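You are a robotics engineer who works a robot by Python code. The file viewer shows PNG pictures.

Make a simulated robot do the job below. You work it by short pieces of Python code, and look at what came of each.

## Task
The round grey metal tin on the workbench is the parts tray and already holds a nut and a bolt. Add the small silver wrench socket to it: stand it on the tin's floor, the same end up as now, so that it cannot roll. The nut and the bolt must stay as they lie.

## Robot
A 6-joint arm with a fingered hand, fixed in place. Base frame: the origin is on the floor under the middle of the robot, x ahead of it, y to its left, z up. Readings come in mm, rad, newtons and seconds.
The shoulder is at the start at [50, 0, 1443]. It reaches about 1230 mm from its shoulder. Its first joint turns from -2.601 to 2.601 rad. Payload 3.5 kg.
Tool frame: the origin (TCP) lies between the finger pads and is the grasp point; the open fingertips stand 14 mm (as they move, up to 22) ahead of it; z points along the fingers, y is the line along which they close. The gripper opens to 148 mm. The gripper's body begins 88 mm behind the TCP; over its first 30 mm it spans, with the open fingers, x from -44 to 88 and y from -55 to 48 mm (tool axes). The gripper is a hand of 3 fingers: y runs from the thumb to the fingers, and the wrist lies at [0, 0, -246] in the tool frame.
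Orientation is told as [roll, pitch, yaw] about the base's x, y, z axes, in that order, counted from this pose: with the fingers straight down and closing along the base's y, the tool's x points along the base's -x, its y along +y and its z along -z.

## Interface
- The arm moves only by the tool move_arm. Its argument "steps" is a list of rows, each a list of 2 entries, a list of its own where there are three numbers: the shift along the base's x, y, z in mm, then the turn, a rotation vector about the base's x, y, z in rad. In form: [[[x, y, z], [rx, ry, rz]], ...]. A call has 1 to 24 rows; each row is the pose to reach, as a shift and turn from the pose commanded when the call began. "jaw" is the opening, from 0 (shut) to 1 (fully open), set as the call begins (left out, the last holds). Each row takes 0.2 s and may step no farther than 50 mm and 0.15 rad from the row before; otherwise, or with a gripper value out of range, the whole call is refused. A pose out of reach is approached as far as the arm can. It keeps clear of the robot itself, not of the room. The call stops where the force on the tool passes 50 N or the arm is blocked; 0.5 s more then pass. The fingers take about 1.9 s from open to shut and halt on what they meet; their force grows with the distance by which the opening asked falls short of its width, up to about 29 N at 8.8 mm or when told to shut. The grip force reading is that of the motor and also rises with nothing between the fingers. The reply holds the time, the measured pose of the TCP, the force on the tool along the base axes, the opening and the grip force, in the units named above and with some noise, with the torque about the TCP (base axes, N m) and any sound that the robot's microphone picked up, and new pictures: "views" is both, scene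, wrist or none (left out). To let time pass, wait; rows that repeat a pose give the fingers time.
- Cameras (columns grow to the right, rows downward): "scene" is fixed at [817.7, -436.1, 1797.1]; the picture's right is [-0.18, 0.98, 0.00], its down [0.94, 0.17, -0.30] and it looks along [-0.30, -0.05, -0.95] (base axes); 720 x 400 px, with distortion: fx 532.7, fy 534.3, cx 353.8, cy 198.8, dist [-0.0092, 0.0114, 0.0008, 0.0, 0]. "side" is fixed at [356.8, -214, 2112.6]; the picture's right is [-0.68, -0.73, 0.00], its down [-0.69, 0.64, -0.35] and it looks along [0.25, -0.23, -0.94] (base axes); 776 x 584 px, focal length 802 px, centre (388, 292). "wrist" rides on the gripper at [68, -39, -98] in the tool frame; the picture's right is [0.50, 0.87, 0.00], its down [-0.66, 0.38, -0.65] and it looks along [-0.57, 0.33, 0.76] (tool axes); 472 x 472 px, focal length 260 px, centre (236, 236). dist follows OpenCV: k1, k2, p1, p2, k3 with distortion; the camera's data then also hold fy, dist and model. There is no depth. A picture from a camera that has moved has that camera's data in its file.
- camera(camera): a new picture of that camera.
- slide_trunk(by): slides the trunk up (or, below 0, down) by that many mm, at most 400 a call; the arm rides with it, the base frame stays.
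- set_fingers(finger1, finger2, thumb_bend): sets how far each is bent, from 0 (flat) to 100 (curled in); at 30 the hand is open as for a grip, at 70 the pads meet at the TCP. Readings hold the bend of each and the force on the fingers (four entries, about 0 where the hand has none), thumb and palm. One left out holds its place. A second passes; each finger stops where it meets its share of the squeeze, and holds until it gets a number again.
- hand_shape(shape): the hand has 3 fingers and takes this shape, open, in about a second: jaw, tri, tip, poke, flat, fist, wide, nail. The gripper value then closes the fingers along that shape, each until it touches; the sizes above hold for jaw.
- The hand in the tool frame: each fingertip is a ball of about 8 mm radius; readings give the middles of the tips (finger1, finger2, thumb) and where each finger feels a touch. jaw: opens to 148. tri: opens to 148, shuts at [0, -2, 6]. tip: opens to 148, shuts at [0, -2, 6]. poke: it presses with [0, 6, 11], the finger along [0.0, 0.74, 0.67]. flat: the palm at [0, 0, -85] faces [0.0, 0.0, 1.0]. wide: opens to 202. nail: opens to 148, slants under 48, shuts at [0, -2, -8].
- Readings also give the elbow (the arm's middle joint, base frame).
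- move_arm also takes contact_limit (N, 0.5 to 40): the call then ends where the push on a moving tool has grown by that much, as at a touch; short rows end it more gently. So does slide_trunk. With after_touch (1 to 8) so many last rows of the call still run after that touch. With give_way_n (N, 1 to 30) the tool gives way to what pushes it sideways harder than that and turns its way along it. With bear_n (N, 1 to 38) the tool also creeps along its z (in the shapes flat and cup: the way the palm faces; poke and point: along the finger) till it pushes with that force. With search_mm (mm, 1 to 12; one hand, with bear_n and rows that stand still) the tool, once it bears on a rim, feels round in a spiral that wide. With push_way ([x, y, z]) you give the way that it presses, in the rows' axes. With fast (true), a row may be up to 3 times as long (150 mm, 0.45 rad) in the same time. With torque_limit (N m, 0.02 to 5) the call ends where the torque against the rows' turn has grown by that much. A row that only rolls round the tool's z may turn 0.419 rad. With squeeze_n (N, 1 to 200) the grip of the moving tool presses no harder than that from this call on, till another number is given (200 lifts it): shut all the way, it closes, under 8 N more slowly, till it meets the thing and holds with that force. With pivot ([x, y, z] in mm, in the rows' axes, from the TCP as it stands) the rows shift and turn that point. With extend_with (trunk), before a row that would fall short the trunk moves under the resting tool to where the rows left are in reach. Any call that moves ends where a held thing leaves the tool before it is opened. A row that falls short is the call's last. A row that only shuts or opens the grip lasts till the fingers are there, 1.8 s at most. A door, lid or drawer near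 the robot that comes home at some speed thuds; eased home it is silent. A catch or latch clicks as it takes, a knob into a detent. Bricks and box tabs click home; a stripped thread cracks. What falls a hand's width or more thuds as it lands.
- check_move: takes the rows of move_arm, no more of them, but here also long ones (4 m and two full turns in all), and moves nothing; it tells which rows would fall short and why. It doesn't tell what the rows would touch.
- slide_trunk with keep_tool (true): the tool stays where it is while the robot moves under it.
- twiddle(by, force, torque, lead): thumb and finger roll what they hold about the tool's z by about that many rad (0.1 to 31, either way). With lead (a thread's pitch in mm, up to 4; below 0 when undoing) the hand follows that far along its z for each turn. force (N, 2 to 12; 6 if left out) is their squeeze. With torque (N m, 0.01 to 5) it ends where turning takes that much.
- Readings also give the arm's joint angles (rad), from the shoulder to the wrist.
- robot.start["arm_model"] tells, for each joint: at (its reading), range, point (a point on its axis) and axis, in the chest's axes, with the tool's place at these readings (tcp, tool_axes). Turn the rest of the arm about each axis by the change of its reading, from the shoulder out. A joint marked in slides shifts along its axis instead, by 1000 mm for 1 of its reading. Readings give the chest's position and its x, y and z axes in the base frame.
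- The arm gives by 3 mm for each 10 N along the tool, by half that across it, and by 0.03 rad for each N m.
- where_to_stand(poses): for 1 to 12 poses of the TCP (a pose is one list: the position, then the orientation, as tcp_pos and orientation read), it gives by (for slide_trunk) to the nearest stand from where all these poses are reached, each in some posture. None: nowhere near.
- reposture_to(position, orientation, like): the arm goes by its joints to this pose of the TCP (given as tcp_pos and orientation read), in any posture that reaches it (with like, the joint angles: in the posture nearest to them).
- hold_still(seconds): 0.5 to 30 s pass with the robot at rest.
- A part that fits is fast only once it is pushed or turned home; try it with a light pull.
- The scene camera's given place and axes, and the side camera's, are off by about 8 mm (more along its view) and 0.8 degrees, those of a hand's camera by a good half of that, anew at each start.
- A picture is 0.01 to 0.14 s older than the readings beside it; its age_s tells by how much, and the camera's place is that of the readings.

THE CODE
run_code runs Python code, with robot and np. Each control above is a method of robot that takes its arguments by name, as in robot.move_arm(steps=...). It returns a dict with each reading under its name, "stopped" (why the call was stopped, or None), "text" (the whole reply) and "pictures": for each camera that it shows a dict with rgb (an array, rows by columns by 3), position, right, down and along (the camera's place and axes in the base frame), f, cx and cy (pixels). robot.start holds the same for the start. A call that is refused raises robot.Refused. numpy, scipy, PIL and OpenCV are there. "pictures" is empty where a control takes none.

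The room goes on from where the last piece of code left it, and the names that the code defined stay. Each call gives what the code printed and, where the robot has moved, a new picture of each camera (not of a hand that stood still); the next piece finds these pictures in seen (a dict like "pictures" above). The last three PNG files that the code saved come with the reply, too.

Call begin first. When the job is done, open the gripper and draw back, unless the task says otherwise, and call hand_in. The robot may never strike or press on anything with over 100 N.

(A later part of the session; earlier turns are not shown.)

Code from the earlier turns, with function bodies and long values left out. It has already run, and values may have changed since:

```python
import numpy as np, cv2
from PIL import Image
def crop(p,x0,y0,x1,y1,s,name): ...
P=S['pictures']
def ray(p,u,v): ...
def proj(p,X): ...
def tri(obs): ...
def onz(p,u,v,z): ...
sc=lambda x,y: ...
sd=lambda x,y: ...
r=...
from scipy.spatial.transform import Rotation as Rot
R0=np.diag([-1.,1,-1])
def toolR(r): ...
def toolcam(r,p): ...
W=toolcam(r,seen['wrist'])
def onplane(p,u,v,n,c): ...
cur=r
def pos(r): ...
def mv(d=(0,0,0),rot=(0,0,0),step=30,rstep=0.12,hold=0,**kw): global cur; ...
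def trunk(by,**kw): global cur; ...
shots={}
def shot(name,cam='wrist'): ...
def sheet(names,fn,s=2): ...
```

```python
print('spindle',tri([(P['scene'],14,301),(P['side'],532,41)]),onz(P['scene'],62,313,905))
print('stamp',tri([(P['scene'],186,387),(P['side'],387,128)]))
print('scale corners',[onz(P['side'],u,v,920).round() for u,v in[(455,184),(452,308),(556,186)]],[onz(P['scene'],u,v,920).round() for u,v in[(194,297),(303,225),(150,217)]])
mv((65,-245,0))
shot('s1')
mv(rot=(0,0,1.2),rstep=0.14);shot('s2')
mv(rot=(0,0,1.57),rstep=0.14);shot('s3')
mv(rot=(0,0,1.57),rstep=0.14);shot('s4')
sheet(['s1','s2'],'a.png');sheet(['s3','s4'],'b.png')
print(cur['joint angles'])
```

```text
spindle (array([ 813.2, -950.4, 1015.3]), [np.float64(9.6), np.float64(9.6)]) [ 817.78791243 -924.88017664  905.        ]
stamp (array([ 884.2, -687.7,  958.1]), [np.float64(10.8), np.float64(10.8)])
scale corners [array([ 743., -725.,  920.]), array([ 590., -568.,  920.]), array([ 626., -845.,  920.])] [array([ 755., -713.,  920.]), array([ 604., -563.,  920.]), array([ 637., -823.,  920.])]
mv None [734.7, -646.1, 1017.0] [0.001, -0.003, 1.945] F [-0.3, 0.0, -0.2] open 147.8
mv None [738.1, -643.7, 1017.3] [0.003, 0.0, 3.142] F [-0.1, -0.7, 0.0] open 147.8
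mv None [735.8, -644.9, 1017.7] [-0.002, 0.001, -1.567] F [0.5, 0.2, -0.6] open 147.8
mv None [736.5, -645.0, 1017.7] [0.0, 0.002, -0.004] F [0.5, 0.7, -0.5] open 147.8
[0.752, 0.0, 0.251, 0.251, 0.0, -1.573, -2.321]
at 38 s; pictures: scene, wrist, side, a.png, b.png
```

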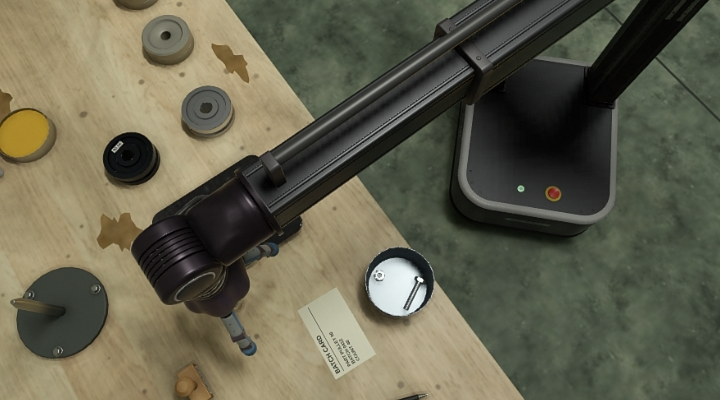

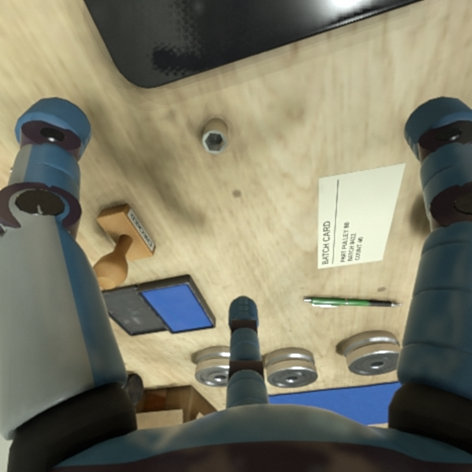

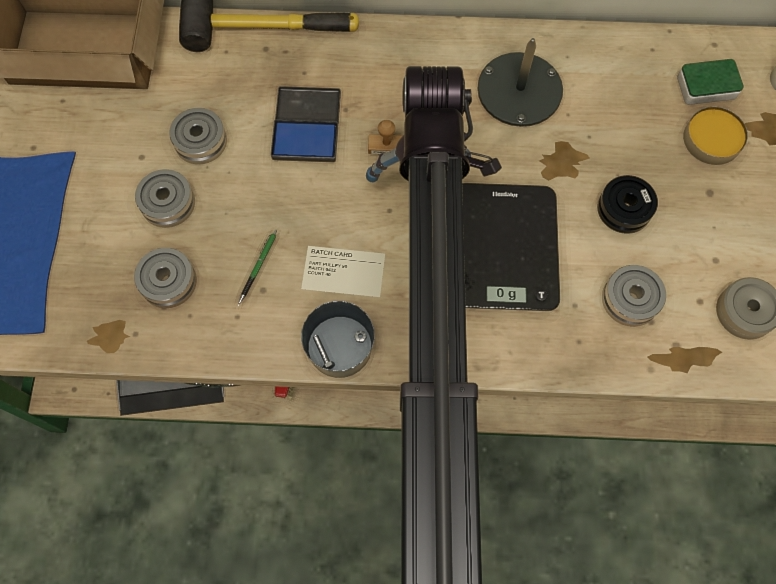

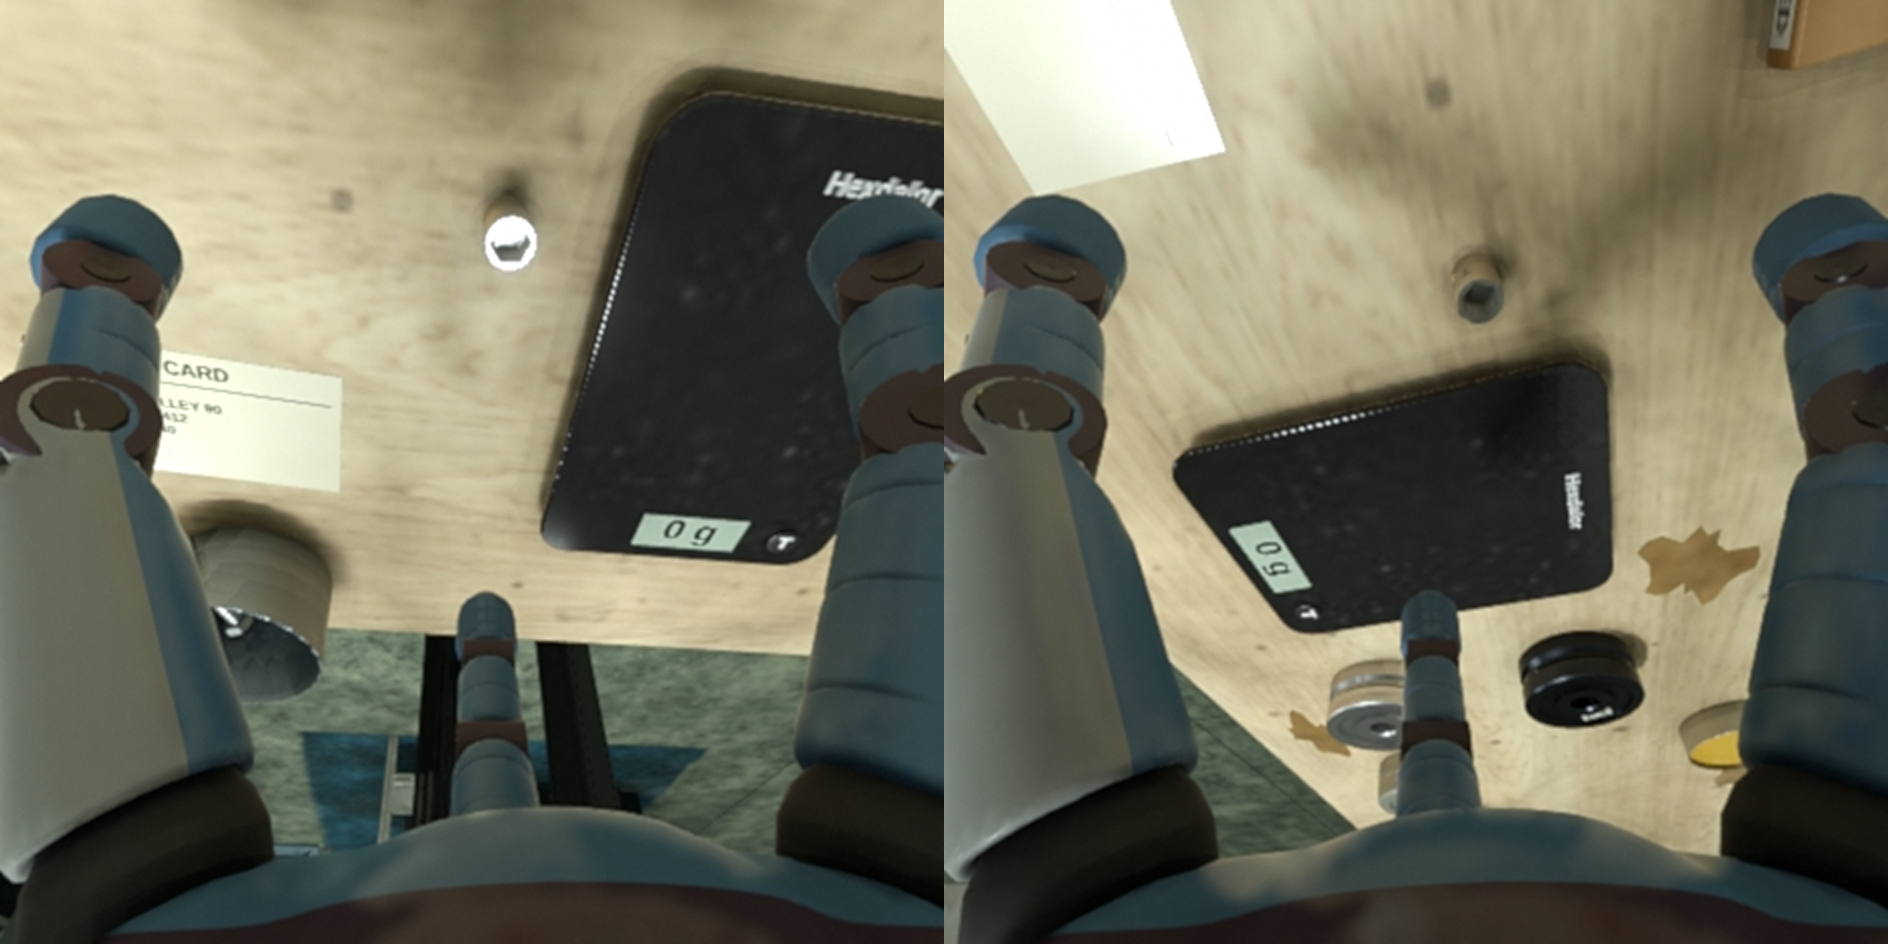

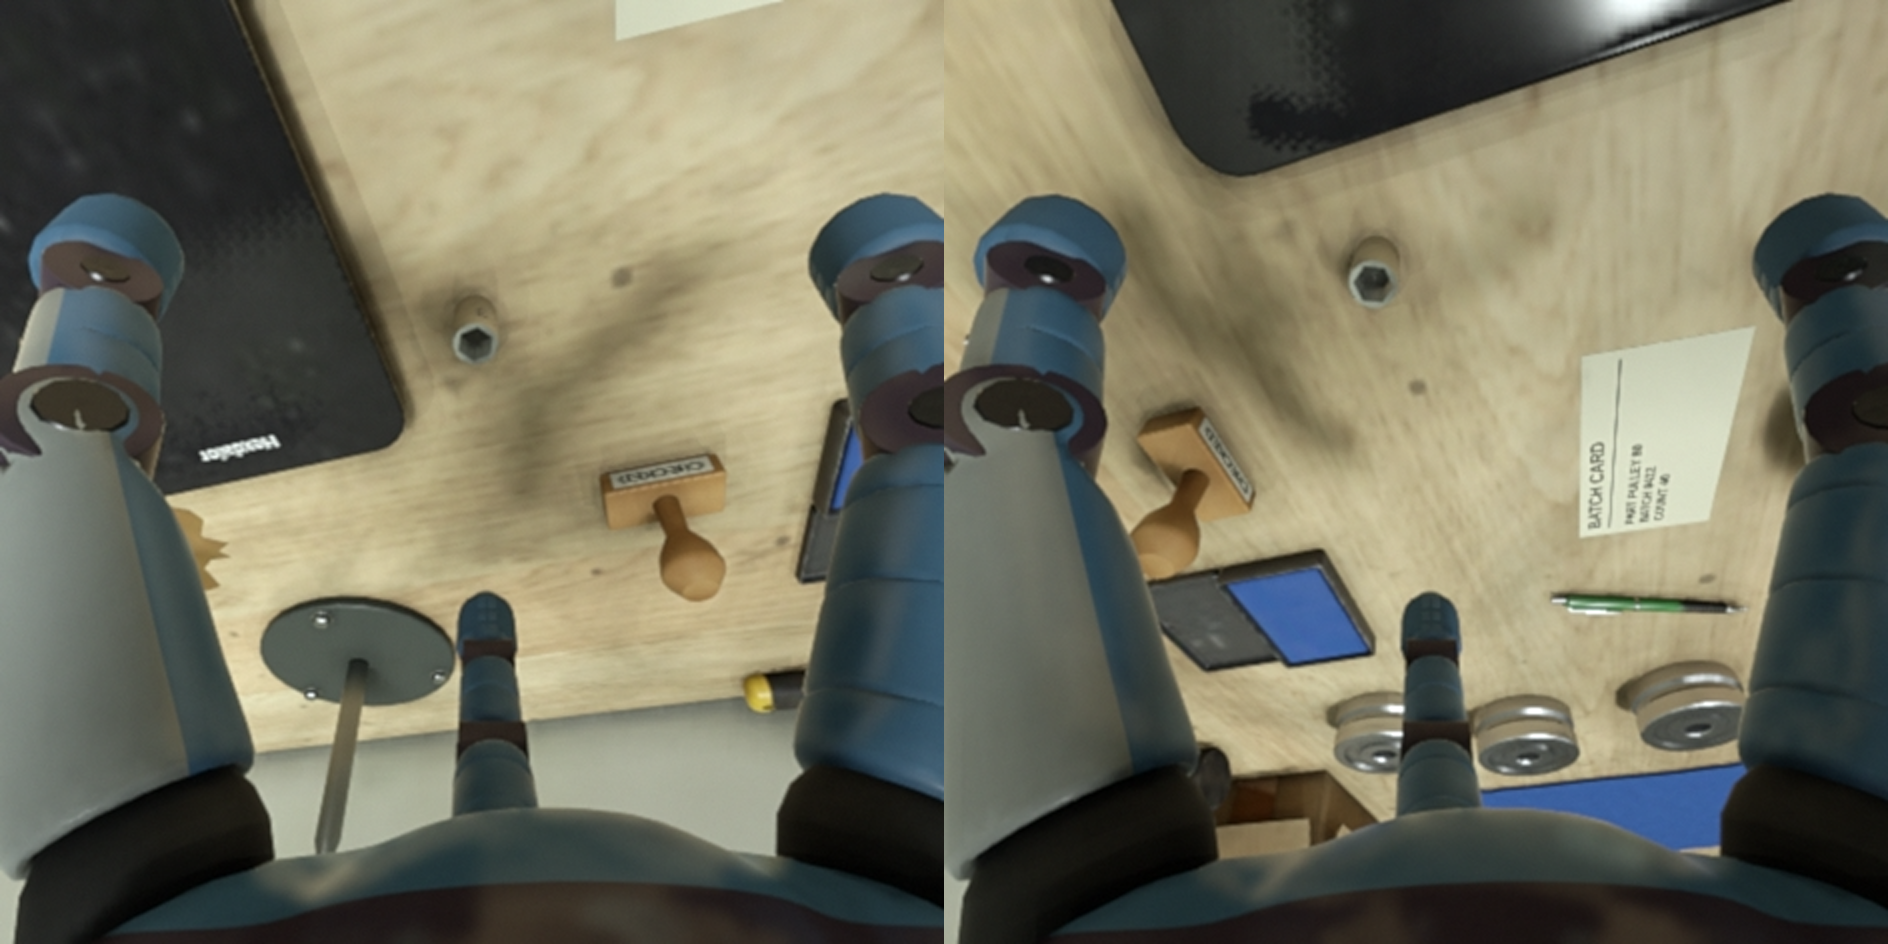

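```python
from scipy.optimize import least_squares
def px(x,y): return np.array([((x%944)+.5)/2-.5,(y+.5)/2-.5])
OBS={'sock':dict(s1=(510,242),s2=(1479,298),s3=(475,343),s4=(1372,283),t3=(1325,658)),
'k1':dict(s1=(342,200),s2=(1438,94),s3=(622,276),s4=(1417,387)),
'A':dict(s1=(342,378),s2=(1225,151),s3=(617,40),s4=(1582,356),t2=(30,201),t3=(1384,544)),
'B':dict(s1=(339,491),s4=(1754,326),t2=(213,157),t4=(696,353)),
'C':dict(s4=(1579,537),t2=(202,456),t3=(1590,518)),
'D':dict(s4=(1709,520),t2=(337,433),t3=(1594,415)),
'nut':dict(t2=(416,187),t3=(1354,331),t4=(537,348),t5=(1525,247)),
'k2':dict(t2=(389,511),t3=(1722,378),s4=(1706,579),t5=(966,85)),
'k3':dict(t4=(509,100),t5=(1297,188)),
'btip':dict(t2=(476,356),t3=(1517,283),t4=(493,175),t5=(1343,233)),
'bhead':dict(t2=(575,279),t3=(1430,177),t4=(390,279),t5=(1395,359)),
}
def corr(p,c):
    R=toolR(p['r']);q=dict(p)
    dR=R@Rot.from_rotvec(c[3:6]).as_matrix()@R.T
    q['position']=p['position']+R@c[:3]
    for k in('right','down','along'): q[k]=dR@p[k]
    return q
names=list(OBS)
X0=np.array([tri([(shots[s],*px(*uv)) for s,uv in OBS[n].items()])[0] for n in names])
print(dict(zip(names,X0)))
sh=['t2','t3','t4','t5','s1','s2','s3','s4']
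def res(x):
    c=x[:6];X=x[6:6+3*len(names)].reshape(-1,3);E=x[6+3*len(names):].reshape(-1,6)
    cams={s:corr(shots[s],c+E[i]) for i,s in enumerate(sh)}
    out=[c[:3]/3,c[3:]/0.006,(E[:,:3]/0.4).ravel(),(E[:,3:]/0.001).ravel()]
    for n,Xi in zip(names,X):
        for s,uv in OBS[n].items(): out.append((proj(cams[s],Xi)-px(*uv))/(1.5 if n in('btip','bhead') else 0.6))
    return np.concatenate(out)
f=least_squares(res,np.r_[np.zeros(6),X0.ravel(),np.zeros(6*len(sh))],x_scale='jac')
CC=f.x[:6];PT=dict(zip(names,f.x[6:6+3*len(names)].reshape(-1,3).round(1)))
print(CC.round(4),np.sqrt(np.mean(f.fun**2)));print(PT)
print(np.sqrt(np.diag(np.linalg.inv(f.jac.T@f.jac)))[:9].round(4))
RIM={'t2':[(310,280),(320,228),(415,122),(495,110),(555,120),(600,152),(659,280),(645,345),(610,400),(550,437),(480,451),(420,443),(370,413),(325,350)],
't3':[(1245,297),(1253,250),(1283,196),(1370,140),(1428,135),(1484,149),(1530,180),(1567,227),(1587,295),(1570,370),(1530,422),(1480,451),(1420,462),(1350,449),(1290,410),(1255,355)],
't4':[(320,318),(330,262),(365,208),(405,177),(480,157),(550,166),(605,198),(645,245),(659,305),(640,380),(600,428),(545,460),(480,470),(425,461),(370,425),(333,370)],
't5':[(1274,305),(1284,250),(1318,193),(1360,160),(1440,137),(1520,151),(1570,185),(1605,235),(1617,295),(1600,370),(1560,422),(1510,453),(1445,465),(1385,455),(1330,422),(1290,368)]}
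FLO={'t2':[(359,240),(370,295),(400,332),(440,356),(490,364),(530,355),(375,178)],'t3':[(1297,245),(1310,305),(1380,364),(1430,374),(1480,358),(1520,315),(1536,250),(1520,195)],'t5':[(1317,235),(1330,300),(1450,366),(1500,352),(1540,315),(1559,250),(1548,195),(1328,190)],'t4':[(440,372),(490,380),(590,320),(605,270)]}
CAM={s:corr(shots[s],CC) for s in shots}
def fitcirc(D,x0):
    def rr(x): return [np.linalg.norm(onz(CAM[s],*px(*uv),x[2])[:2]-x[:2])-x[3] for s in D for uv in D[s]]
    g=least_squares(rr,x0);return g.x.round(1),np.std(g.fun).round(2)
print('rim',fitcirc(RIM,[672,-395,955,55]));print('floor',fitcirc(FLO,[672,-395,905,52]))
```

```text
{'sock': array([ 745.6, -664.2,  917.8]), 'k1': array([ 790.8, -618.1,  888.4]), 'A': array([ 736.5, -560. ,  891.9]), 'B': array([ 685.1, -504.7,  893.9]), 'C': array([ 830.1, -475.5,  895.2]), 'D': array([ 779.6, -418. ,  895.5]), 'nut': array([ 655.9, -438.2,  897.7]), 'k2': array([ 811.5, -363.2,  906.4]), 'k3': array([ 726.2, -381.6,  883.8]), 'btip': array([ 705. , -384.4,  897.6]), 'bhead': array([ 652.7, -367.8,  903. ])}
[ 7.76010e+00 -1.89709e+01 -3.23700e-01 -6.79000e-02 -4.10000e-02
 -1.36000e-02] 5.574413677495195
{'sock': array([ 745.2, -664.4,  923.4]), 'k1': array([ 790.5, -617.3,  898.2]), 'A': array([ 736.1, -558.5,  899.7]), 'B': array([ 684.7, -501.9,  904.2]), 'C': array([ 830.7, -472.4,  911.2]), 'D': array([ 778.2, -414.2,  911.6]), 'nut': array([ 656.4, -439.1,  897.8]), 'k2': array([ 807.4, -357.8,  925.6]), 'k3': array([ 724.3, -380.4,  863. ]), 'btip': array([ 706.6, -383.5,  896.2]), 'bhead': array([ 652.1, -365.2,  901.8])}
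[5.7030e-01 6.3790e-01 2.9986e+00 2.5000e-03 2.5000e-03 1.8000e-03
 3.4970e-01 3.5310e-01 3.0912e+00]
rim (array([ 667. , -403.6,  949.6,   60.4]), np.float64(1.62))
floor (array([ 668.2, -403.7,  896.7,   50.5]), np.float64(2.36))
at 38 s; pictures: none, as the robot has not moved
```

```python
for n in names:
    X,e=tri([(shots[s],*px(*uv)) for s,uv in OBS[n].items()])
    print(n,X,{s:(proj(shots[s],X)-px(*uv)).round(1).tolist() for s,uv in OBS[n].items()})
for s in shots:
    w=toolcam(shots[s]['r'],shots[s]);print(s,w['position'].round(1),w['along'].round(4),w['right'].round(4),shots[s]['r']['tcp_pos'])
```

```text
sock [ 745.6 -664.2  917.8] {'s1': [-7.3, -0.8], 's2': [-5.1, 0.7], 's3': [-4.9, 2.2], 's4': [-6.2, 2.4], 't3': [-1.1, -1.1]}
k1 [ 790.8 -618.1  888.4] {'s1': [-5.8, -0.3], 's2': [-7.1, -1.2], 's3': [-6.3, 1.7], 's4': [-4.3, 0.3]}
A [ 736.5 -560.   891.9] {'s1': [-3.9, 0.2], 's2': [-6.6, 1.4], 's3': [-9.7, 4.5], 's4': [-5.4, 1.1], 't2': [1.5, 5.9], 't3': [-2.1, -1.8]}
B [ 685.1 -504.7  893.9] {'s1': [-1.1, 0.9], 's4': [-5.3, 0.0], 't2': [-4.1, 3.6], 't4': [-7.2, 3.3]}
C [ 830.1 -475.5  895.2] {'s4': [-0.9, 0.8], 't2': [1.0, 2.7], 't3': [-3.3, -1.5]}
D [ 779.6 -418.   895.5] {'s4': [-1.3, 1.0], 't2': [0.4, 3.3], 't3': [-4.6, -2.2]}
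nut [ 655.9 -438.2  897.7] {'t2': [-6.7, 1.9], 't3': [-5.3, -0.2], 't4': [-3.6, -0.1], 't5': [-5.2, -0.3]}
k2 [ 811.5 -363.2  906.4] {'t2': [8.1, 8.2], 't3': [3.2, -6.2], 's4': [12.7, 6.5], 't5': [26.8, -47.3]}
k3 [ 726.2 -381.6  883.8] {'t4': [-1.6, 2.9], 't5': [-1.9, -2.4]}
btip [ 705.  -384.4  897.6] {'t2': [-5.9, 1.5], 't3': [-6.1, -1.1], 't4': [-4.9, 0.4], 't5': [-5.6, 0.3]}
bhead [ 652.7 -367.8  903. ] {'t2': [-5.9, 2.1], 't3': [-7.1, -1.6], 't4': [-3.6, 1.2], 't5': [-4.5, -0.9]}
t1 [ 67.6 -39.3 -97.6] [-0.565   0.3284  0.757 ] [ 0.5006  0.8657 -0.0019] [635.7, -406.7, 1076.7]
t2 [ 70.2 -40.4 -94.8] [-0.5662  0.3288  0.7558] [ 0.5005  0.8657 -0.0015] [672.4, -399.1, 1016.9]
t3 [ 67.1 -40.3 -96.9] [-0.5676  0.3283  0.755 ] [ 0.4993  0.8663 -0.0013] [672.6, -399.1, 1016.8]
t4 [ 67.4 -38.4 -97.2] [-0.5674  0.3235  0.7572] [0.4976 0.8673 0.0022] [673.0, -398.9, 1016.8]
t5 [ 69.2 -38.4 -97.5] [-0.5663  0.3272  0.7565] [ 4.996e-01  8.663e-01 -7.000e-04] [672.4, -399.2, 1016.8]
s1 [ 67.2 -39.1 -96.9] [-0.5666  0.3273  0.7561] [ 0.4992  0.8664 -0.0009] [736.3, -646.4, 1017.0]
s2 [ 68.5 -38.9 -94.5] [-0.5657  0.3268  0.7571] [ 4.998e-01  8.661e-01 -6.000e-04] [736.3, -645.3, 1017.7]
s3 [ 69.7 -37.8 -95.9] [-0.5666  0.3264  0.7567] [ 0.499   0.8666 -0.    ] [736.0, -644.8, 1017.7]
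s4 [ 67.7 -38.2 -96. ] [-0.568   0.3259  0.7557] [0.4998 0.8662 0.0021] [736.3, -645.1, 1017.7]
at 38 s; pictures: none, as the robot has not moved
```

```python
del OBS['k2']['t5']
Ws=[toolcam(shots[s]['r'],shots[s]) for s in shots]
W0={k:np.mean([w[k] for w in Ws],0) for k in('position','right','down','along')}
M=np.array([W0['right'],W0['down'],W0['along']]);U,_,Vt=np.linalg.svd(M);M=U@Vt
W0.update(right=M[0],down=M[1],along=M[2],f=259.8,cx=236.,cy=236.);W0['position']=np.array([68.,-39,-98])
def corr(p,c):
    R=toolR(p['r']);q=dict(p)
    dR=R@Rot.from_rotvec(c[3:6]).as_matrix()
    q['position']=pos(p['r'])+R@(W0['position']+c[:3])
    for k in('right','down','along'): q[k]=dR@W0[k]
    return q
def res(x):
    c=x[:6];X=x[6:6+3*len(names)].reshape(-1,3);E=x[6+3*len(names):].reshape(-1,6)
    cams={s:corr(shots[s],c+E[i]) for i,s in enumerate(sh)}
    out=[c[:3]/3,c[3:]/0.006,(E[:,:3]/0.5).ravel(),(E[:,3:]/0.0015).ravel()]
    for n,Xi in zip(names,X):
        for s,uv in OBS[n].items(): out.append((proj(cams[s],Xi)-px(*uv))/(1.5 if n in('btip','bhead') else 0.6))
    return np.concatenate(out)
f=least_squares(res,np.r_[np.zeros(6),X0.ravel(),np.zeros(6*len(sh))],x_scale='jac')
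CC=f.x[:6];PT=dict(zip(names,f.x[6:6+3*len(names)].reshape(-1,3).round(1)))
E=f.x[6+3*len(names):].reshape(-1,6)
print(CC.round(4),np.sqrt(np.mean(f.fun**2)));print(PT)
print(np.sqrt(np.diag(np.linalg.inv(f.jac.T@f.jac)))[:9].round(4))
CAM={s:corr(shots[s],CC+E[i]) for i,s in enumerate(sh)}
print('rim',fitcirc(RIM,[672,-395,955,55]));print('floor',fitcirc(FLO,[672,-395,905,52]))
```

```text
[-3.5736e+00 -2.4233e+00  1.8100e-02 -1.5000e-03 -2.1000e-03  4.9000e-03] 0.3607653420205155
{'sock': array([ 743.7, -664.6,  923.1]), 'k1': array([ 788.7, -619.8,  896.4]), 'A': array([ 736.4, -561.5,  897.5]), 'B': array([ 687.2, -504. ,  897.1]), 'C': array([ 832.9, -479.4,  897.9]), 'D': array([ 782.9, -421.4,  898. ]), 'nut': array([ 657.1, -435.6,  907.2]), 'k2': array([ 823.3, -375. ,  896.5]), 'k3': array([ 725.3, -378.6,  894.3]), 'btip': array([ 704.9, -384.1,  907.4]), 'bhead': array([ 654.7, -367.7,  912.5])}
[6.2210e-01 7.0820e-01 2.9991e+00 2.9000e-03 2.7000e-03 2.2000e-03
 3.9420e-01 4.0240e-01 3.1209e+00]
rim (array([ 668.6, -402.3,  957.1,   54.8]), np.float64(0.67))
floor (array([ 669.6, -402.6,  897.8,   48.9]), np.float64(0.98))
at 38 s; pictures: none, as the robot has not moved
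```

```python
for shp in ('jaw','tri','nail','tip'):
    robot.hand_shape(shape=shp)
    mv(jaw=0.125,hold=8)
    p=shot('h_'+shp);print(shp,p['r']['opening'],p['r']['fingertips'],p['r']['bend'])
sheet(['h_jaw','h_tri'],'a.png');sheet(['h_nail','h_tip'],'b.png')
```

```text
mv None [736.4, -645.0, 1017.7] [0.0, 0.002, -0.006] F [0.2, 0.1, 0.1] open 19.4
jaw 19.4 [[15.3, 7.7, 5.9], [-14.9, 9.0, 6.2], [0.0, -17.2, 5.7]] [65.0, 65.0, 64.0]
mv None [736.4, -645.1, 1017.7] [0.0, 0.002, -0.006] F [1.0, 0.4, -0.3] open 19.8
tri 19.8 [[15.7, 9.5, 5.2], [-13.7, 8.7, 4.9], [-0.1, -18.8, 5.9]] [65.0, 65.0, 65.0]
mv None [736.4, -645.1, 1017.7] [0.0, 0.002, -0.006] F [0.3, 0.5, -1.1] open 18.5
nail 18.5 [[15.2, 8.9, -7.4], [-15.3, 8.5, -9.0], [-0.7, -17.2, -7.5]] [70.0, 71.0, 58.0]
mv None [736.4, -645.1, 1017.7] [0.0, 0.002, -0.006] F [0.9, 0.5, -0.3] open 18.2
tip 18.2 [[15.3, 9.5, 5.9], [-14.6, 8.0, 5.8], [0.1, -17.1, 6.5]] [65.0, 65.0, 65.0]
at 60 s; pictures: scene, wrist, side, a.png, b.png
```

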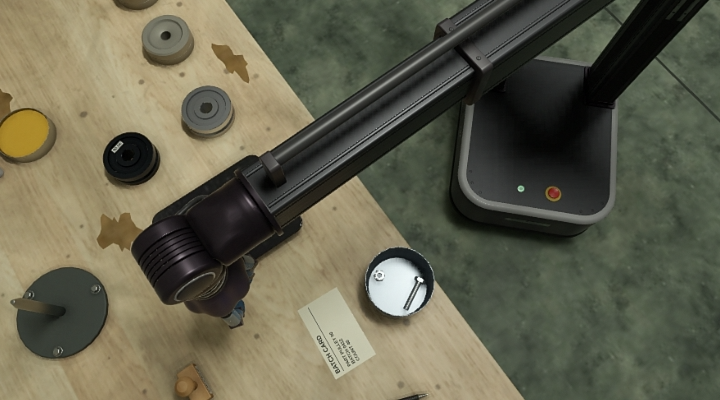

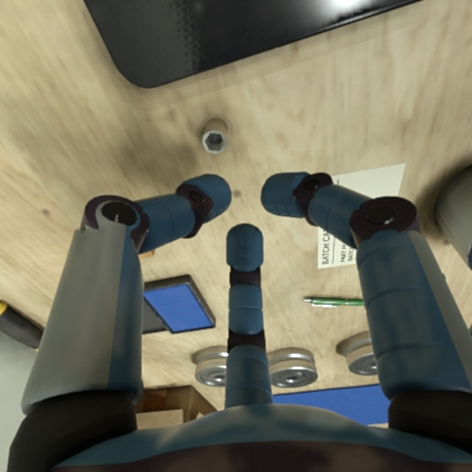

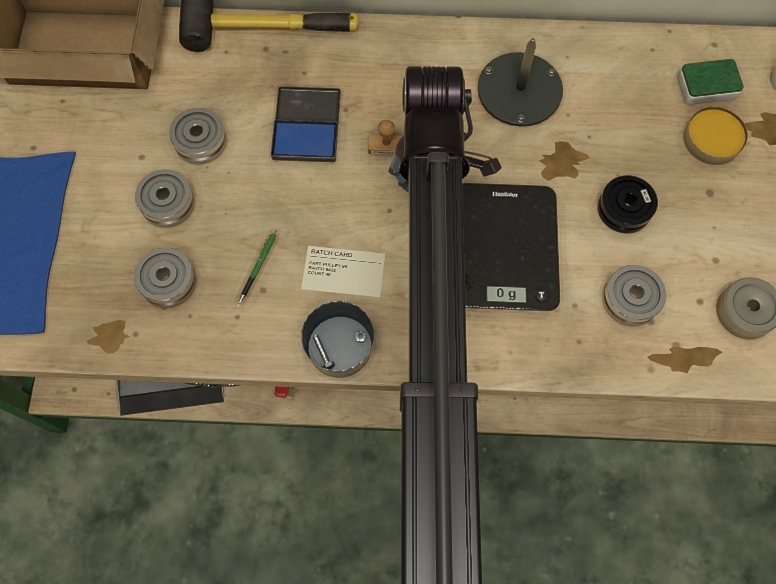

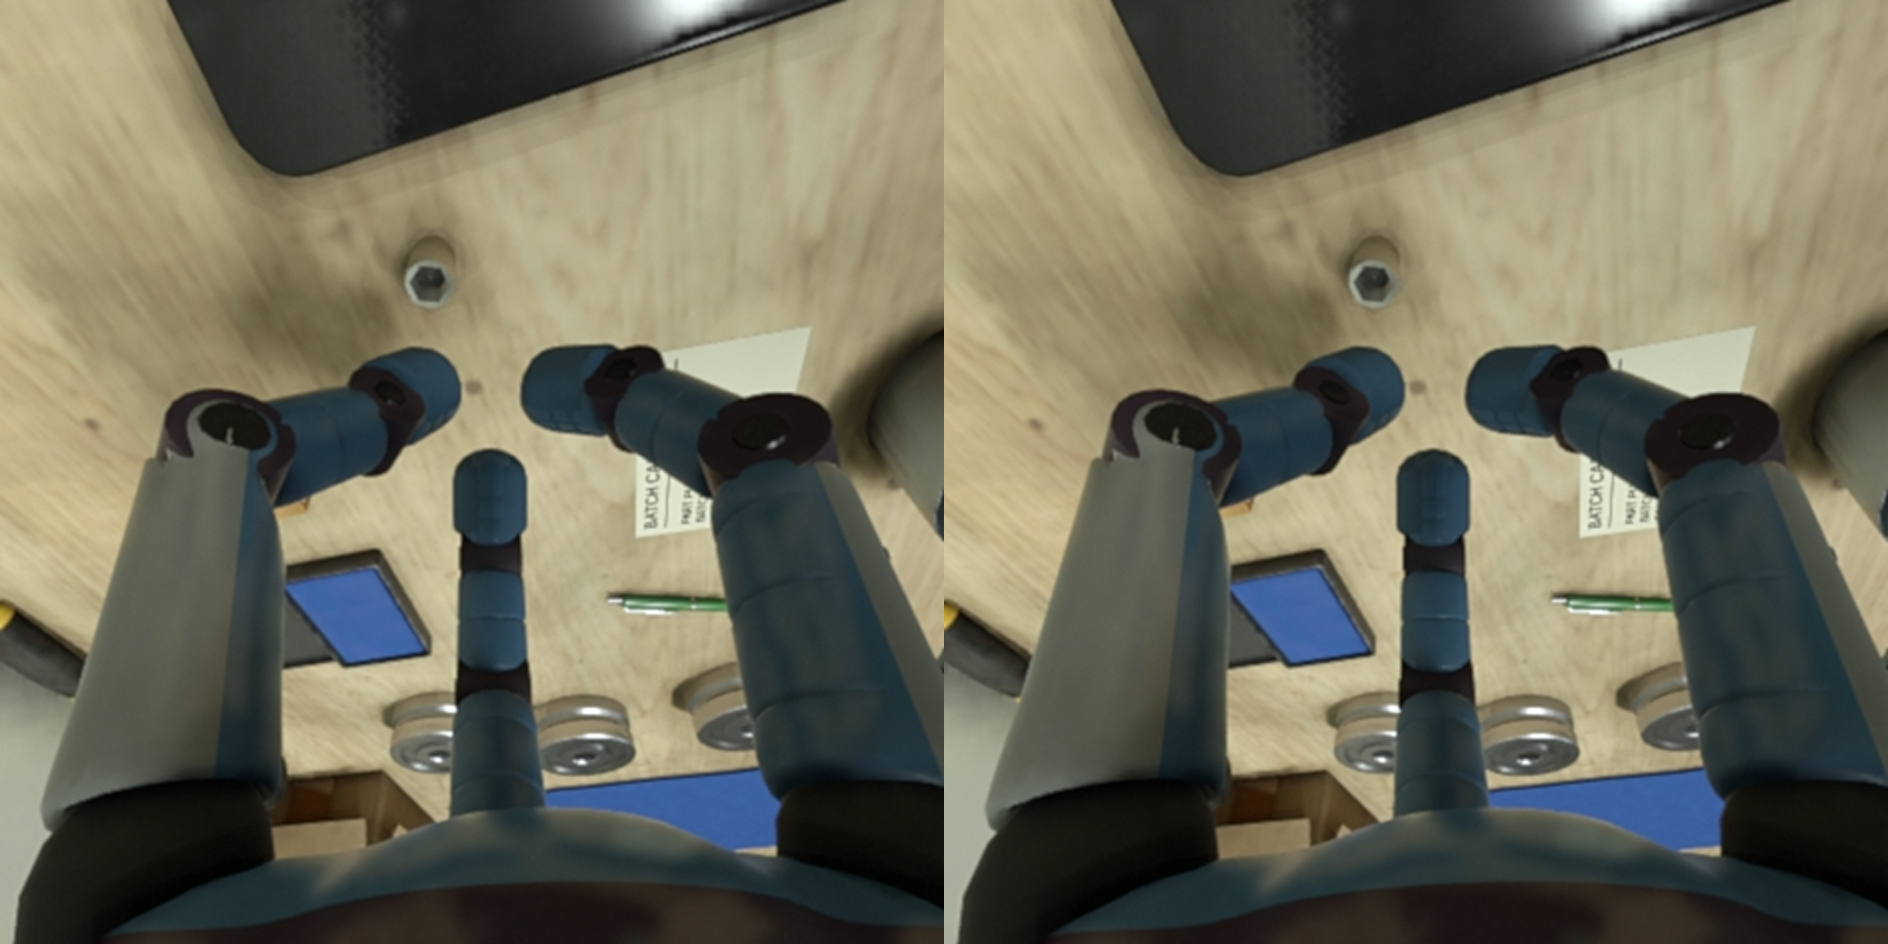

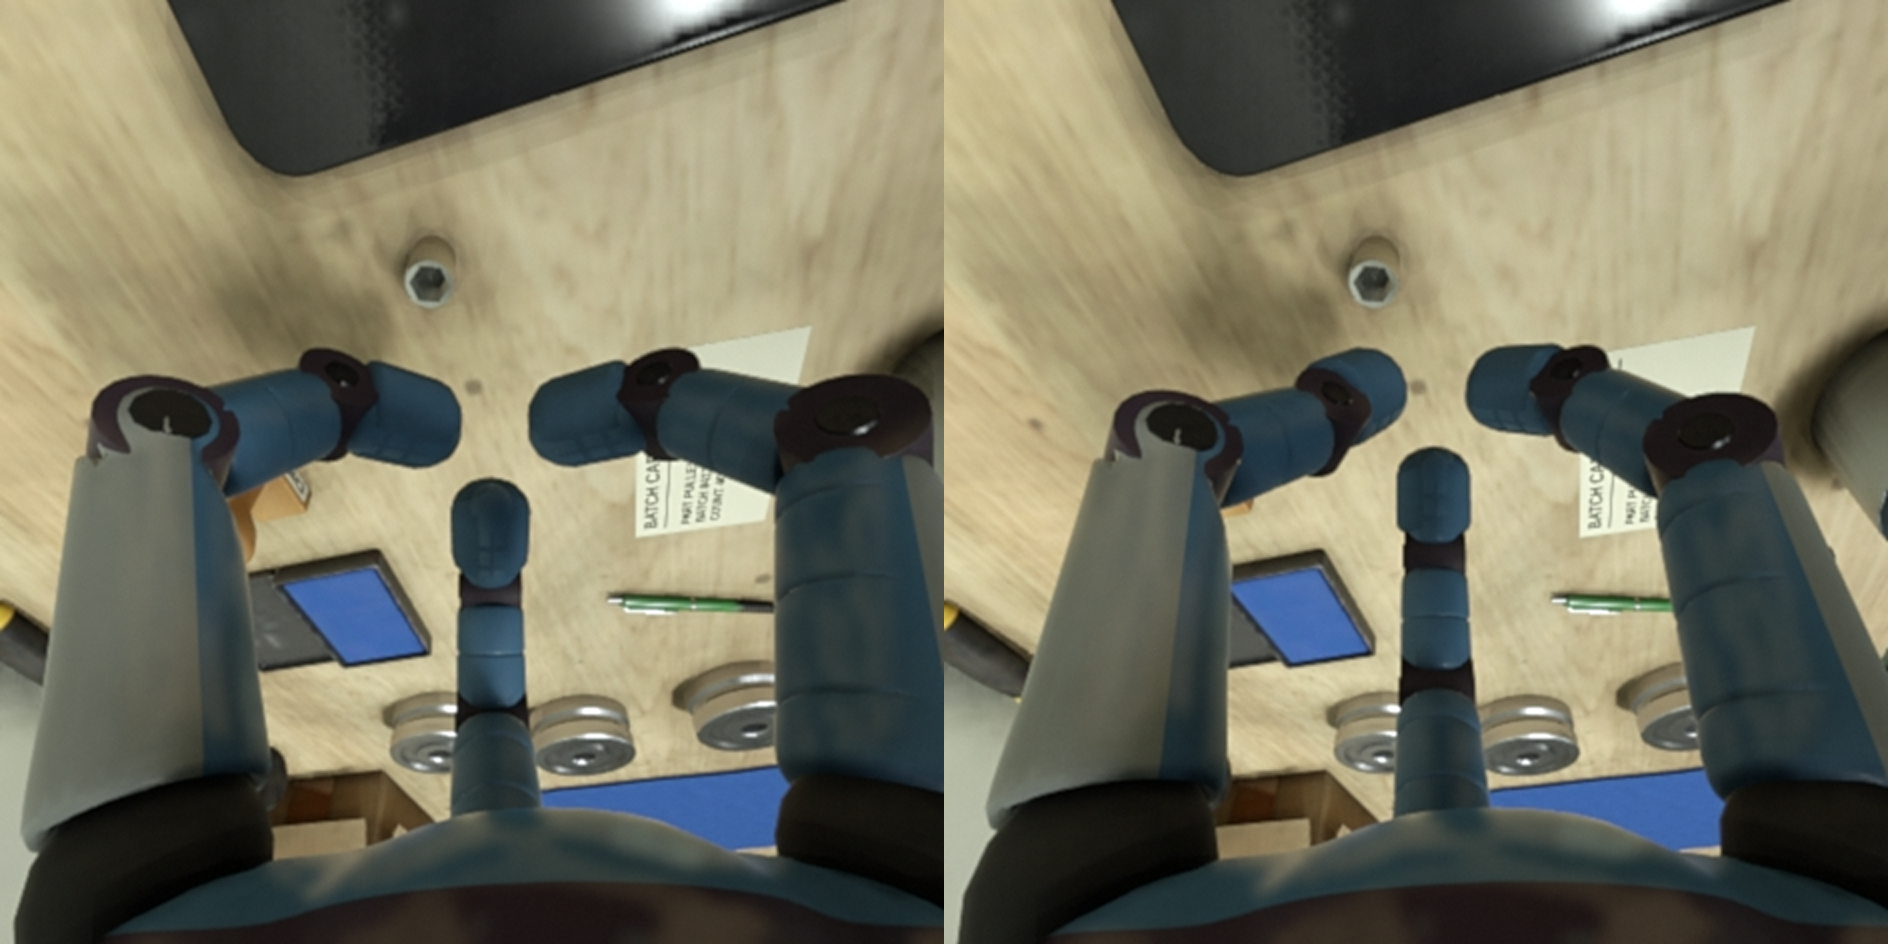

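```python
mv((795-736.3,-607+645,0),hold=2)
trunk(-80)
trunk(-35,contact_limit=2)
print(cur['text'])
h=robot.hold_still(seconds=0.6);print(h['text'])
shot('touch')
trunk(40)
```

```text
mv None [797.3, -606.7, 1017.6] [0.0, 0.002, -0.006] F [-0.1, -0.5, -0.4] open 18.2
trunk None [797.4, -606.5, 936.6] [0.0, 0.002, -0.006] F [0.3, -0.2, 0.5]
trunk the force on the tool changed by as much as was asked; the commanded pose is now the measured one [797.3, -606.5, 914.4] [-0.002, 0.001, -0.006] F [1.1, -0.2, 4.6]
time: 65.3
tcp_pos: [797.3, -606.5, 914.4]
orientation: [-0.002, 0.001, -0.006]
force: [1.1, -0.2, 4.6]
wrist_torque: [-0.01, -0.01, 0.02]
opening: 19.5
grasp_force: 0.0
shape: tip
bend: [65.0, 65.0, 65.0]
finger forces: [0.2, 1.1, 0.0, 0.0, 2.4, 0.0]
fingertips: [[14.8, 7.8, 5.0], [-14.9, 8.3, 6.5], [0.1, -17.1, 6.5]]
touch: [-, [-13.7, 7.7, 15.6], [-0.1, -18.3, 14.6]]
joint angles: [0.682, 0.0, 0.26, 0.26, -0.002, -1.571, -2.248]
elbow: [718.4, -544.1, 1161.0]
trunk travel left (down, up): [-676.0, 294.0]
chest position: [0.9, -0.8, 1159.5]
chest axes: [[1.0, 0.0, 0.0002], [0.0, 1.0, 0.0], [-0.0002, 0.0, 1.0]]
stopped: the force on the tool changed by as much as was asked; the commanded pose is now the measured one
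time: 65.9
tcp_pos: [797.0, -606.3, 914.8]
orientation: [0.0, 0.002, -0.006]
force: [-0.3, 0.8, 6.5]
mean force: [0.48, -0.44, 5.38]
wrist_torque: [-0.02, 0.0, -0.03]
opening: 17.2
grasp_force: 0.1
shape: tip
bend: [65.0, 65.0, 65.0]
finger forces: [3.1, 1.5, 0.1, 0.0, 1.9, 0.0]
fingertips: [[13.6, 8.6, 6.2], [-14.9, 8.3, 6.5], [0.1, -17.1, 6.5]]
touch: [[13.2, 8.5, 15.3], [-13.2, 8.0, 14.6], [-0.1, -17.9, 14.9]]
joint angles: [0.682, 0.0, 0.262, 0.262, -0.002, -1.573, -2.248]
elbow: [718.6, -543.1, 1158.5]
trunk travel left (down, up): [-676.0, 294.0]
chest position: [0.6, -0.5, 1159.6]
chest axes: [[1.0, 0.0, 0.0005], [0.0, 1.0, -0.0003], [-0.0005, 0.0003, 1.0]]
trunk None [796.1, -607.0, 955.8] [0.0, 0.002, -0.006] F [0.7, 0.6, 0.4]
at 67 s; pictures: scene, wrist, side
```

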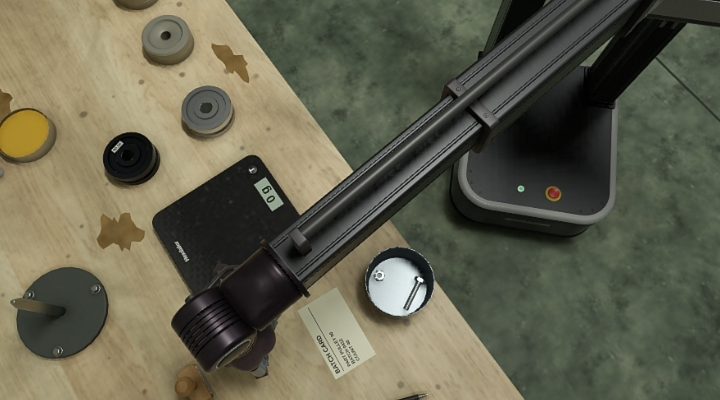

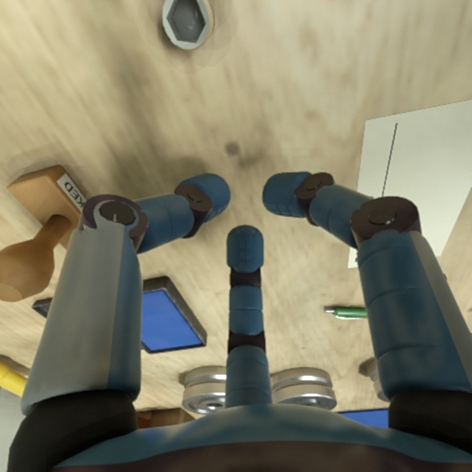

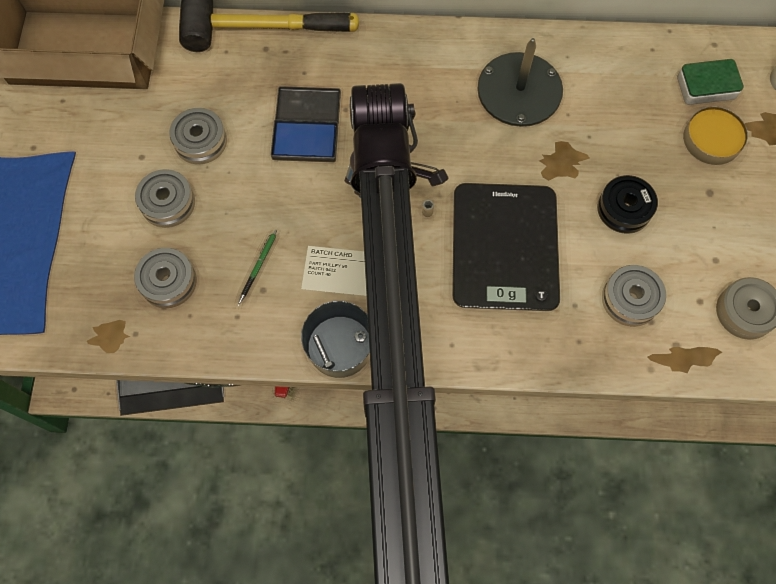

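```python
CC[2]=-2.8
WT=dict(W0);WT['position']=W0['position']+CC[:3]
for k in('right','down','along'): WT[k]=Rot.from_rotvec(CC[3:]).as_matrix()@W0[k]
p=shots['h_tip']
im=np.asarray(p['rgb']).astype(np.float32)/255
im=(np.clip(im*1.5,0,1)**0.7*255).astype(np.uint8)
def zoom(im,x0,y0,x1,y1,s): return cv2.resize(im[y0:y1,x0:x1],None,fx=s,fy=s,interpolation=cv2.INTER_CUBIC)
z=zoom(im,70,160,430,380,5)
for a in (30,150,-90):
    t=[17.2*np.cos(np.radians(a)),17.2*np.sin(np.radians(a)),6]
    u=(proj(WT,t)+.5-[70,160])*5;d=(np.array(t)-WT['position'])@WT['along']
    cv2.circle(z,tuple(u.astype(int)),int(8.5/d*259.8*5),(255,0,0),1)
Image.fromarray(z).save('a.png')
```

```text
at 67 s; pictures: a.png
```

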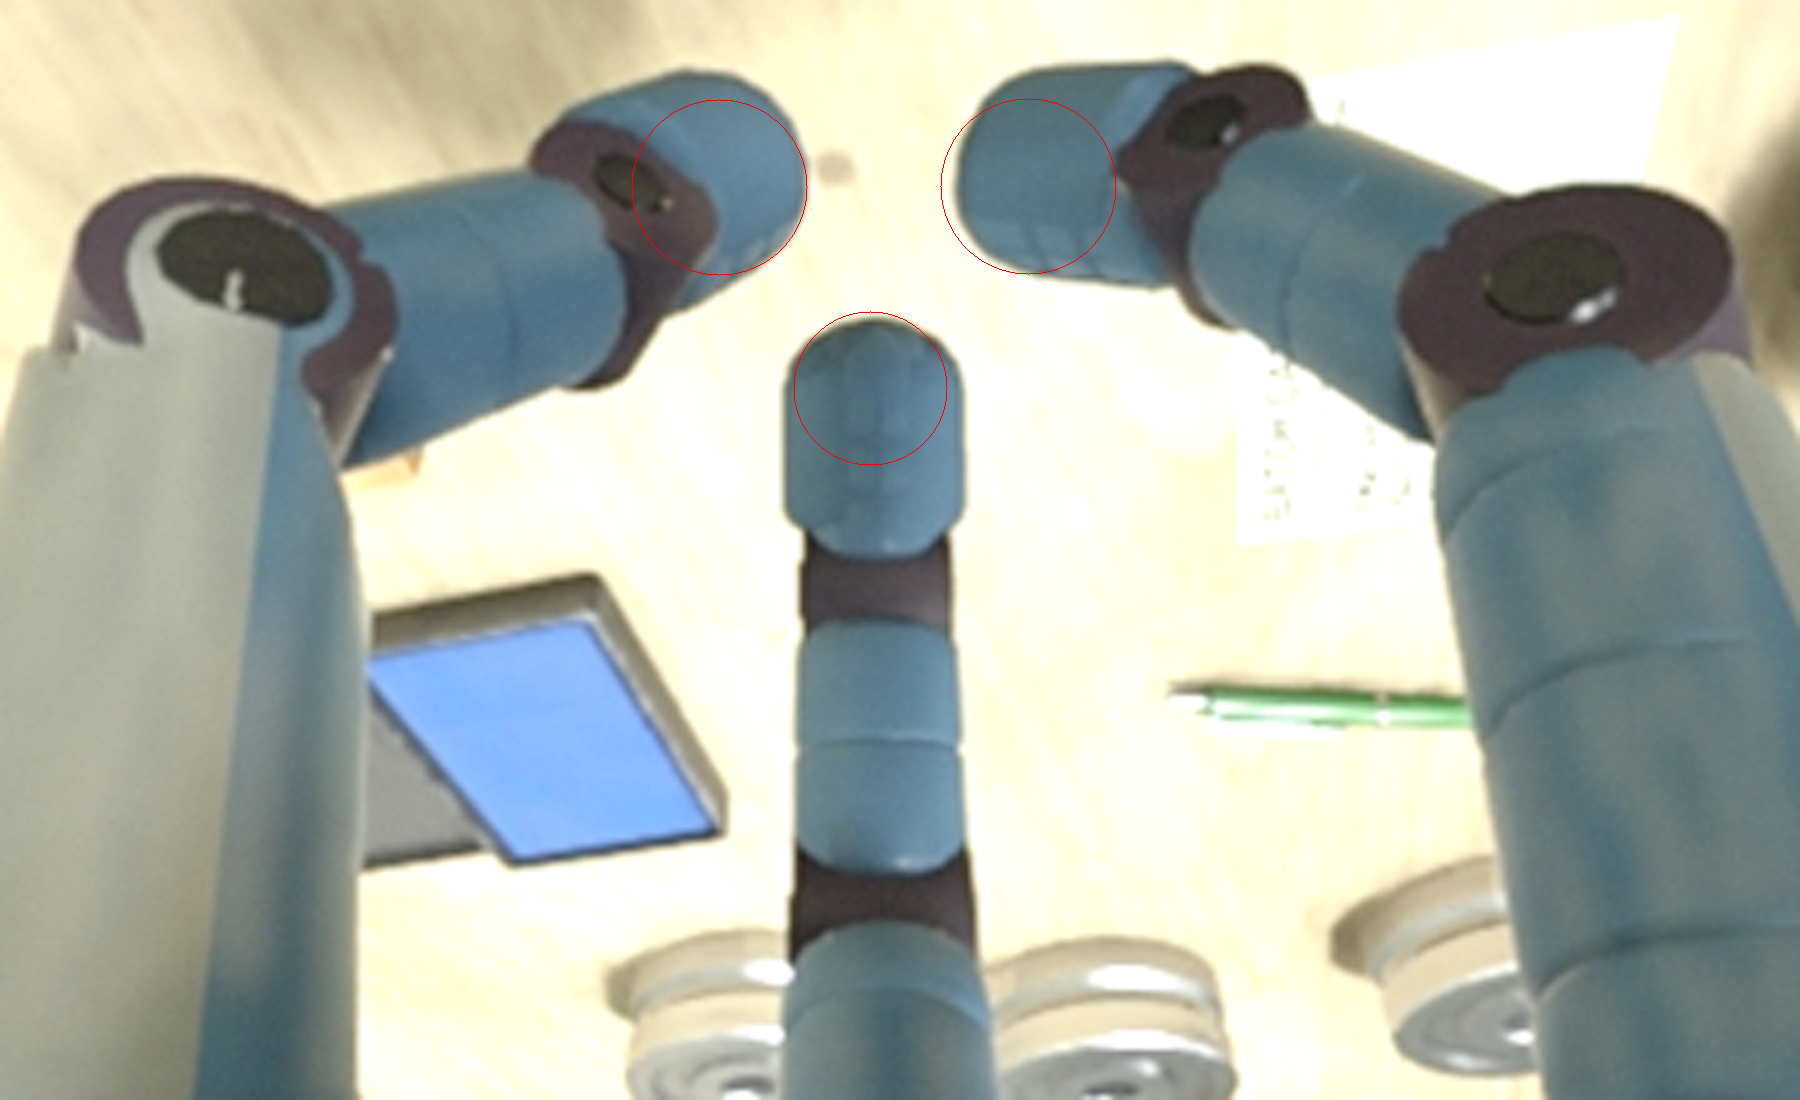

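```python
def zz(x,y): return (70+x/5-.5,160+y/5-.5)
e1=np.array([np.cos(np.pi/6),.5,0]);n1=np.array([.5,-np.cos(np.pi/6),0])
print('thumb')
for nm,uv,off in [('kn',(245,267),11),('dip',(632,182),9),('knL',(76,255),9.6),('knT',(195,176),9.6),('knR',(397,310),9.6),('dipL',(530,160),8.2),('dipR',(717,225),8.2),('midtop',(340,205),3),('midtop',(525,170),3),('tiptop',(690,70),3),('tiptop',(570,110),3),('proxL',(0,430),4)]:
    X=onplane(WT,*zz(*uv),[1,0,0],off);print(nm,-X[1],X[2])
print('f1')
for nm,uv,off in [('kn',(1553,277),10.3),('dip',(1207,122),9),('knL',(1398,305),9.6),('knT',(1600,182),9.6),('knR',(1733,260),9.6),('dipL',(1117,165),8.2),('dipR',(1308,100),8.2),('midtop',(1320,125),3),('midtop',(1495,190),3),('tiptop',(1030,70),3),('tiptop',(1170,60),3)]:
    X=onplane(WT,*zz(*uv),n1,off);print(nm,(X@e1).round(1),X[2])
print('open')
for nm,uv,off in [('kn',(79,404),11),('dip',(105,268),9)]:
    X=onplane(WT,*px(*uv),[1,0,0],off);print(nm,-X[1],X[2])
for nm,uv,off in [('kn',(940,408),10.3),('dip',(897,268),9)]:
    X=onplane(WT,*px(*uv),n1,off);print(nm,(X@e1).round(1),X[2])
print('nail')
for nm,uv,off in [('kn',(168,412),11),('dip',(340,375),9)]:
    X=onplane(WT,*px(*uv),[1,0,0],off);print(nm,-X[1],X[2])
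for nm,uv,off in [('kn',(847,415),10.3),('dip',(655,374),9)]:
    X=onplane(WT,*px(*uv),n1,off);print(nm,(X@e1).round(1),X[2])
```

```text
thumb
kn 48.7 -41.7
dip 27.8 -13.7
knL 56.4 -44.2
knT 53.8 -34.3
knR 40.4 -38.7
dipL 35.6 -15.7
dipR 20.1 -13.0
midtop 46.5 -23.1
midtop 35.2 -9.5
tiptop 23.0 19.4
tiptop 33.2 2.2
proxL 55.9 -52.3
f1
kn 48.1 -42.0
dip 34.5 -10.8
knL 40.4 -38.7
knT 53.3 -35.3
knR 55.9 -45.0
dipL 26.9 -9.7
dipR 41.8 -12.7
midtop 42.2 -9.0
midtop 49.9 -24.6
tiptop 20.7 21.2
tiptop 33.6 10.6
open
kn 65.2 -48.4
dip 77.9 -16.0
kn 65.4 -49.4
dip 78.0 -18.0
nail
kn 56.9 -44.1
dip 38.2 -15.9
kn 57.6 -45.1
dip 39.4 -17.1
at 67 s; pictures: none, as the robot has not moved
```

```python
def meas(n=3):
    hs=[robot.hold_still(seconds=0.5) for _ in range(n)]
    h=dict(hs[-1]);h['tcp_pos']=np.mean([x['tcp_pos'] for x in hs],0).round(2);h['orientation']=np.mean([x['orientation'] for x in hs],0).round(4)
    h['tips']=np.mean([x['fingertips'] for x in hs],0).round(1)
    return h
def goxy(x,y,tol=0.5,it=3):
    for i in range(it):
        h=meas(2);d=np.array([x,y])-h['tcp_pos'][:2]
        if np.linalg.norm(d)<tol: break
        mv((d[0],d[1],0),step=15,hold=2,views='none')
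    h=meas(2);print('at',h['tcp_pos'],h['orientation']);return h
def shot(name,cam='wrist'):
    h=meas(2)
    c=robot.camera(camera=cam);p=c['pictures'][cam];p['r']=h;shots[name]=p
    return p
mv(jaw=0.25,hold=4,views='none')
goxy(743.7,-664.6)
p=shot('g1');c=corr(p,CC)
def circ(c,x,y,z,r,n=72): return np.array([proj(c,[x+r*np.cos(a),y+r*np.sin(a),z]) for a in np.linspace(0,2*np.pi,n)])
def overlay(p,curves,box,s,fn,gain=1.0):
    im=np.clip(np.asarray(p['rgb']).astype(float)*gain,0,255).astype(np.uint8)
    z=zoom(im,*box,s).copy()
    for cv in curves:
        for u in cv: cv2.circle(z,tuple(((u+.5-box[:2])*s).round().astype(int)),1,(255,0,0),-1)
    Image.fromarray(z).save(fn)
overlay(p,[circ(c,743.7,-664.6,926,8.7,36),circ(c,743.7,-664.6,900,8.7,36)],(180,100,310,230),8,'a.png')
print(p['r']['tips'])
```

```text
mv None [796.1, -607.1, 955.3] [0.0, 0.002, -0.006] F [-0.4, -1.2, 0.0] open 37.5
mv None [744.4, -665.5, 954.3] [0.002, 0.002, -0.004] F [0.3, 0.3, 0.4] open 37.5
mv None [744.2, -664.3, 955.6] [0.0, 0.002, -0.006] F [0.8, -0.3, 0.3] open 37.5
mv None [744.2, -664.3, 955.7] [0.0, 0.002, -0.006] F [-0.4, -0.2, 0.2] open 37.5
at [ 744.2 -664.2  955.7] [ 0.     0.002 -0.006]
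[[ 23.   13.1   5.9]
 [-22.7  12.7   6.2]
 [  0.8 -27.    5.6]]
at 77 s; pictures: scene, wrist, side, a.png
```

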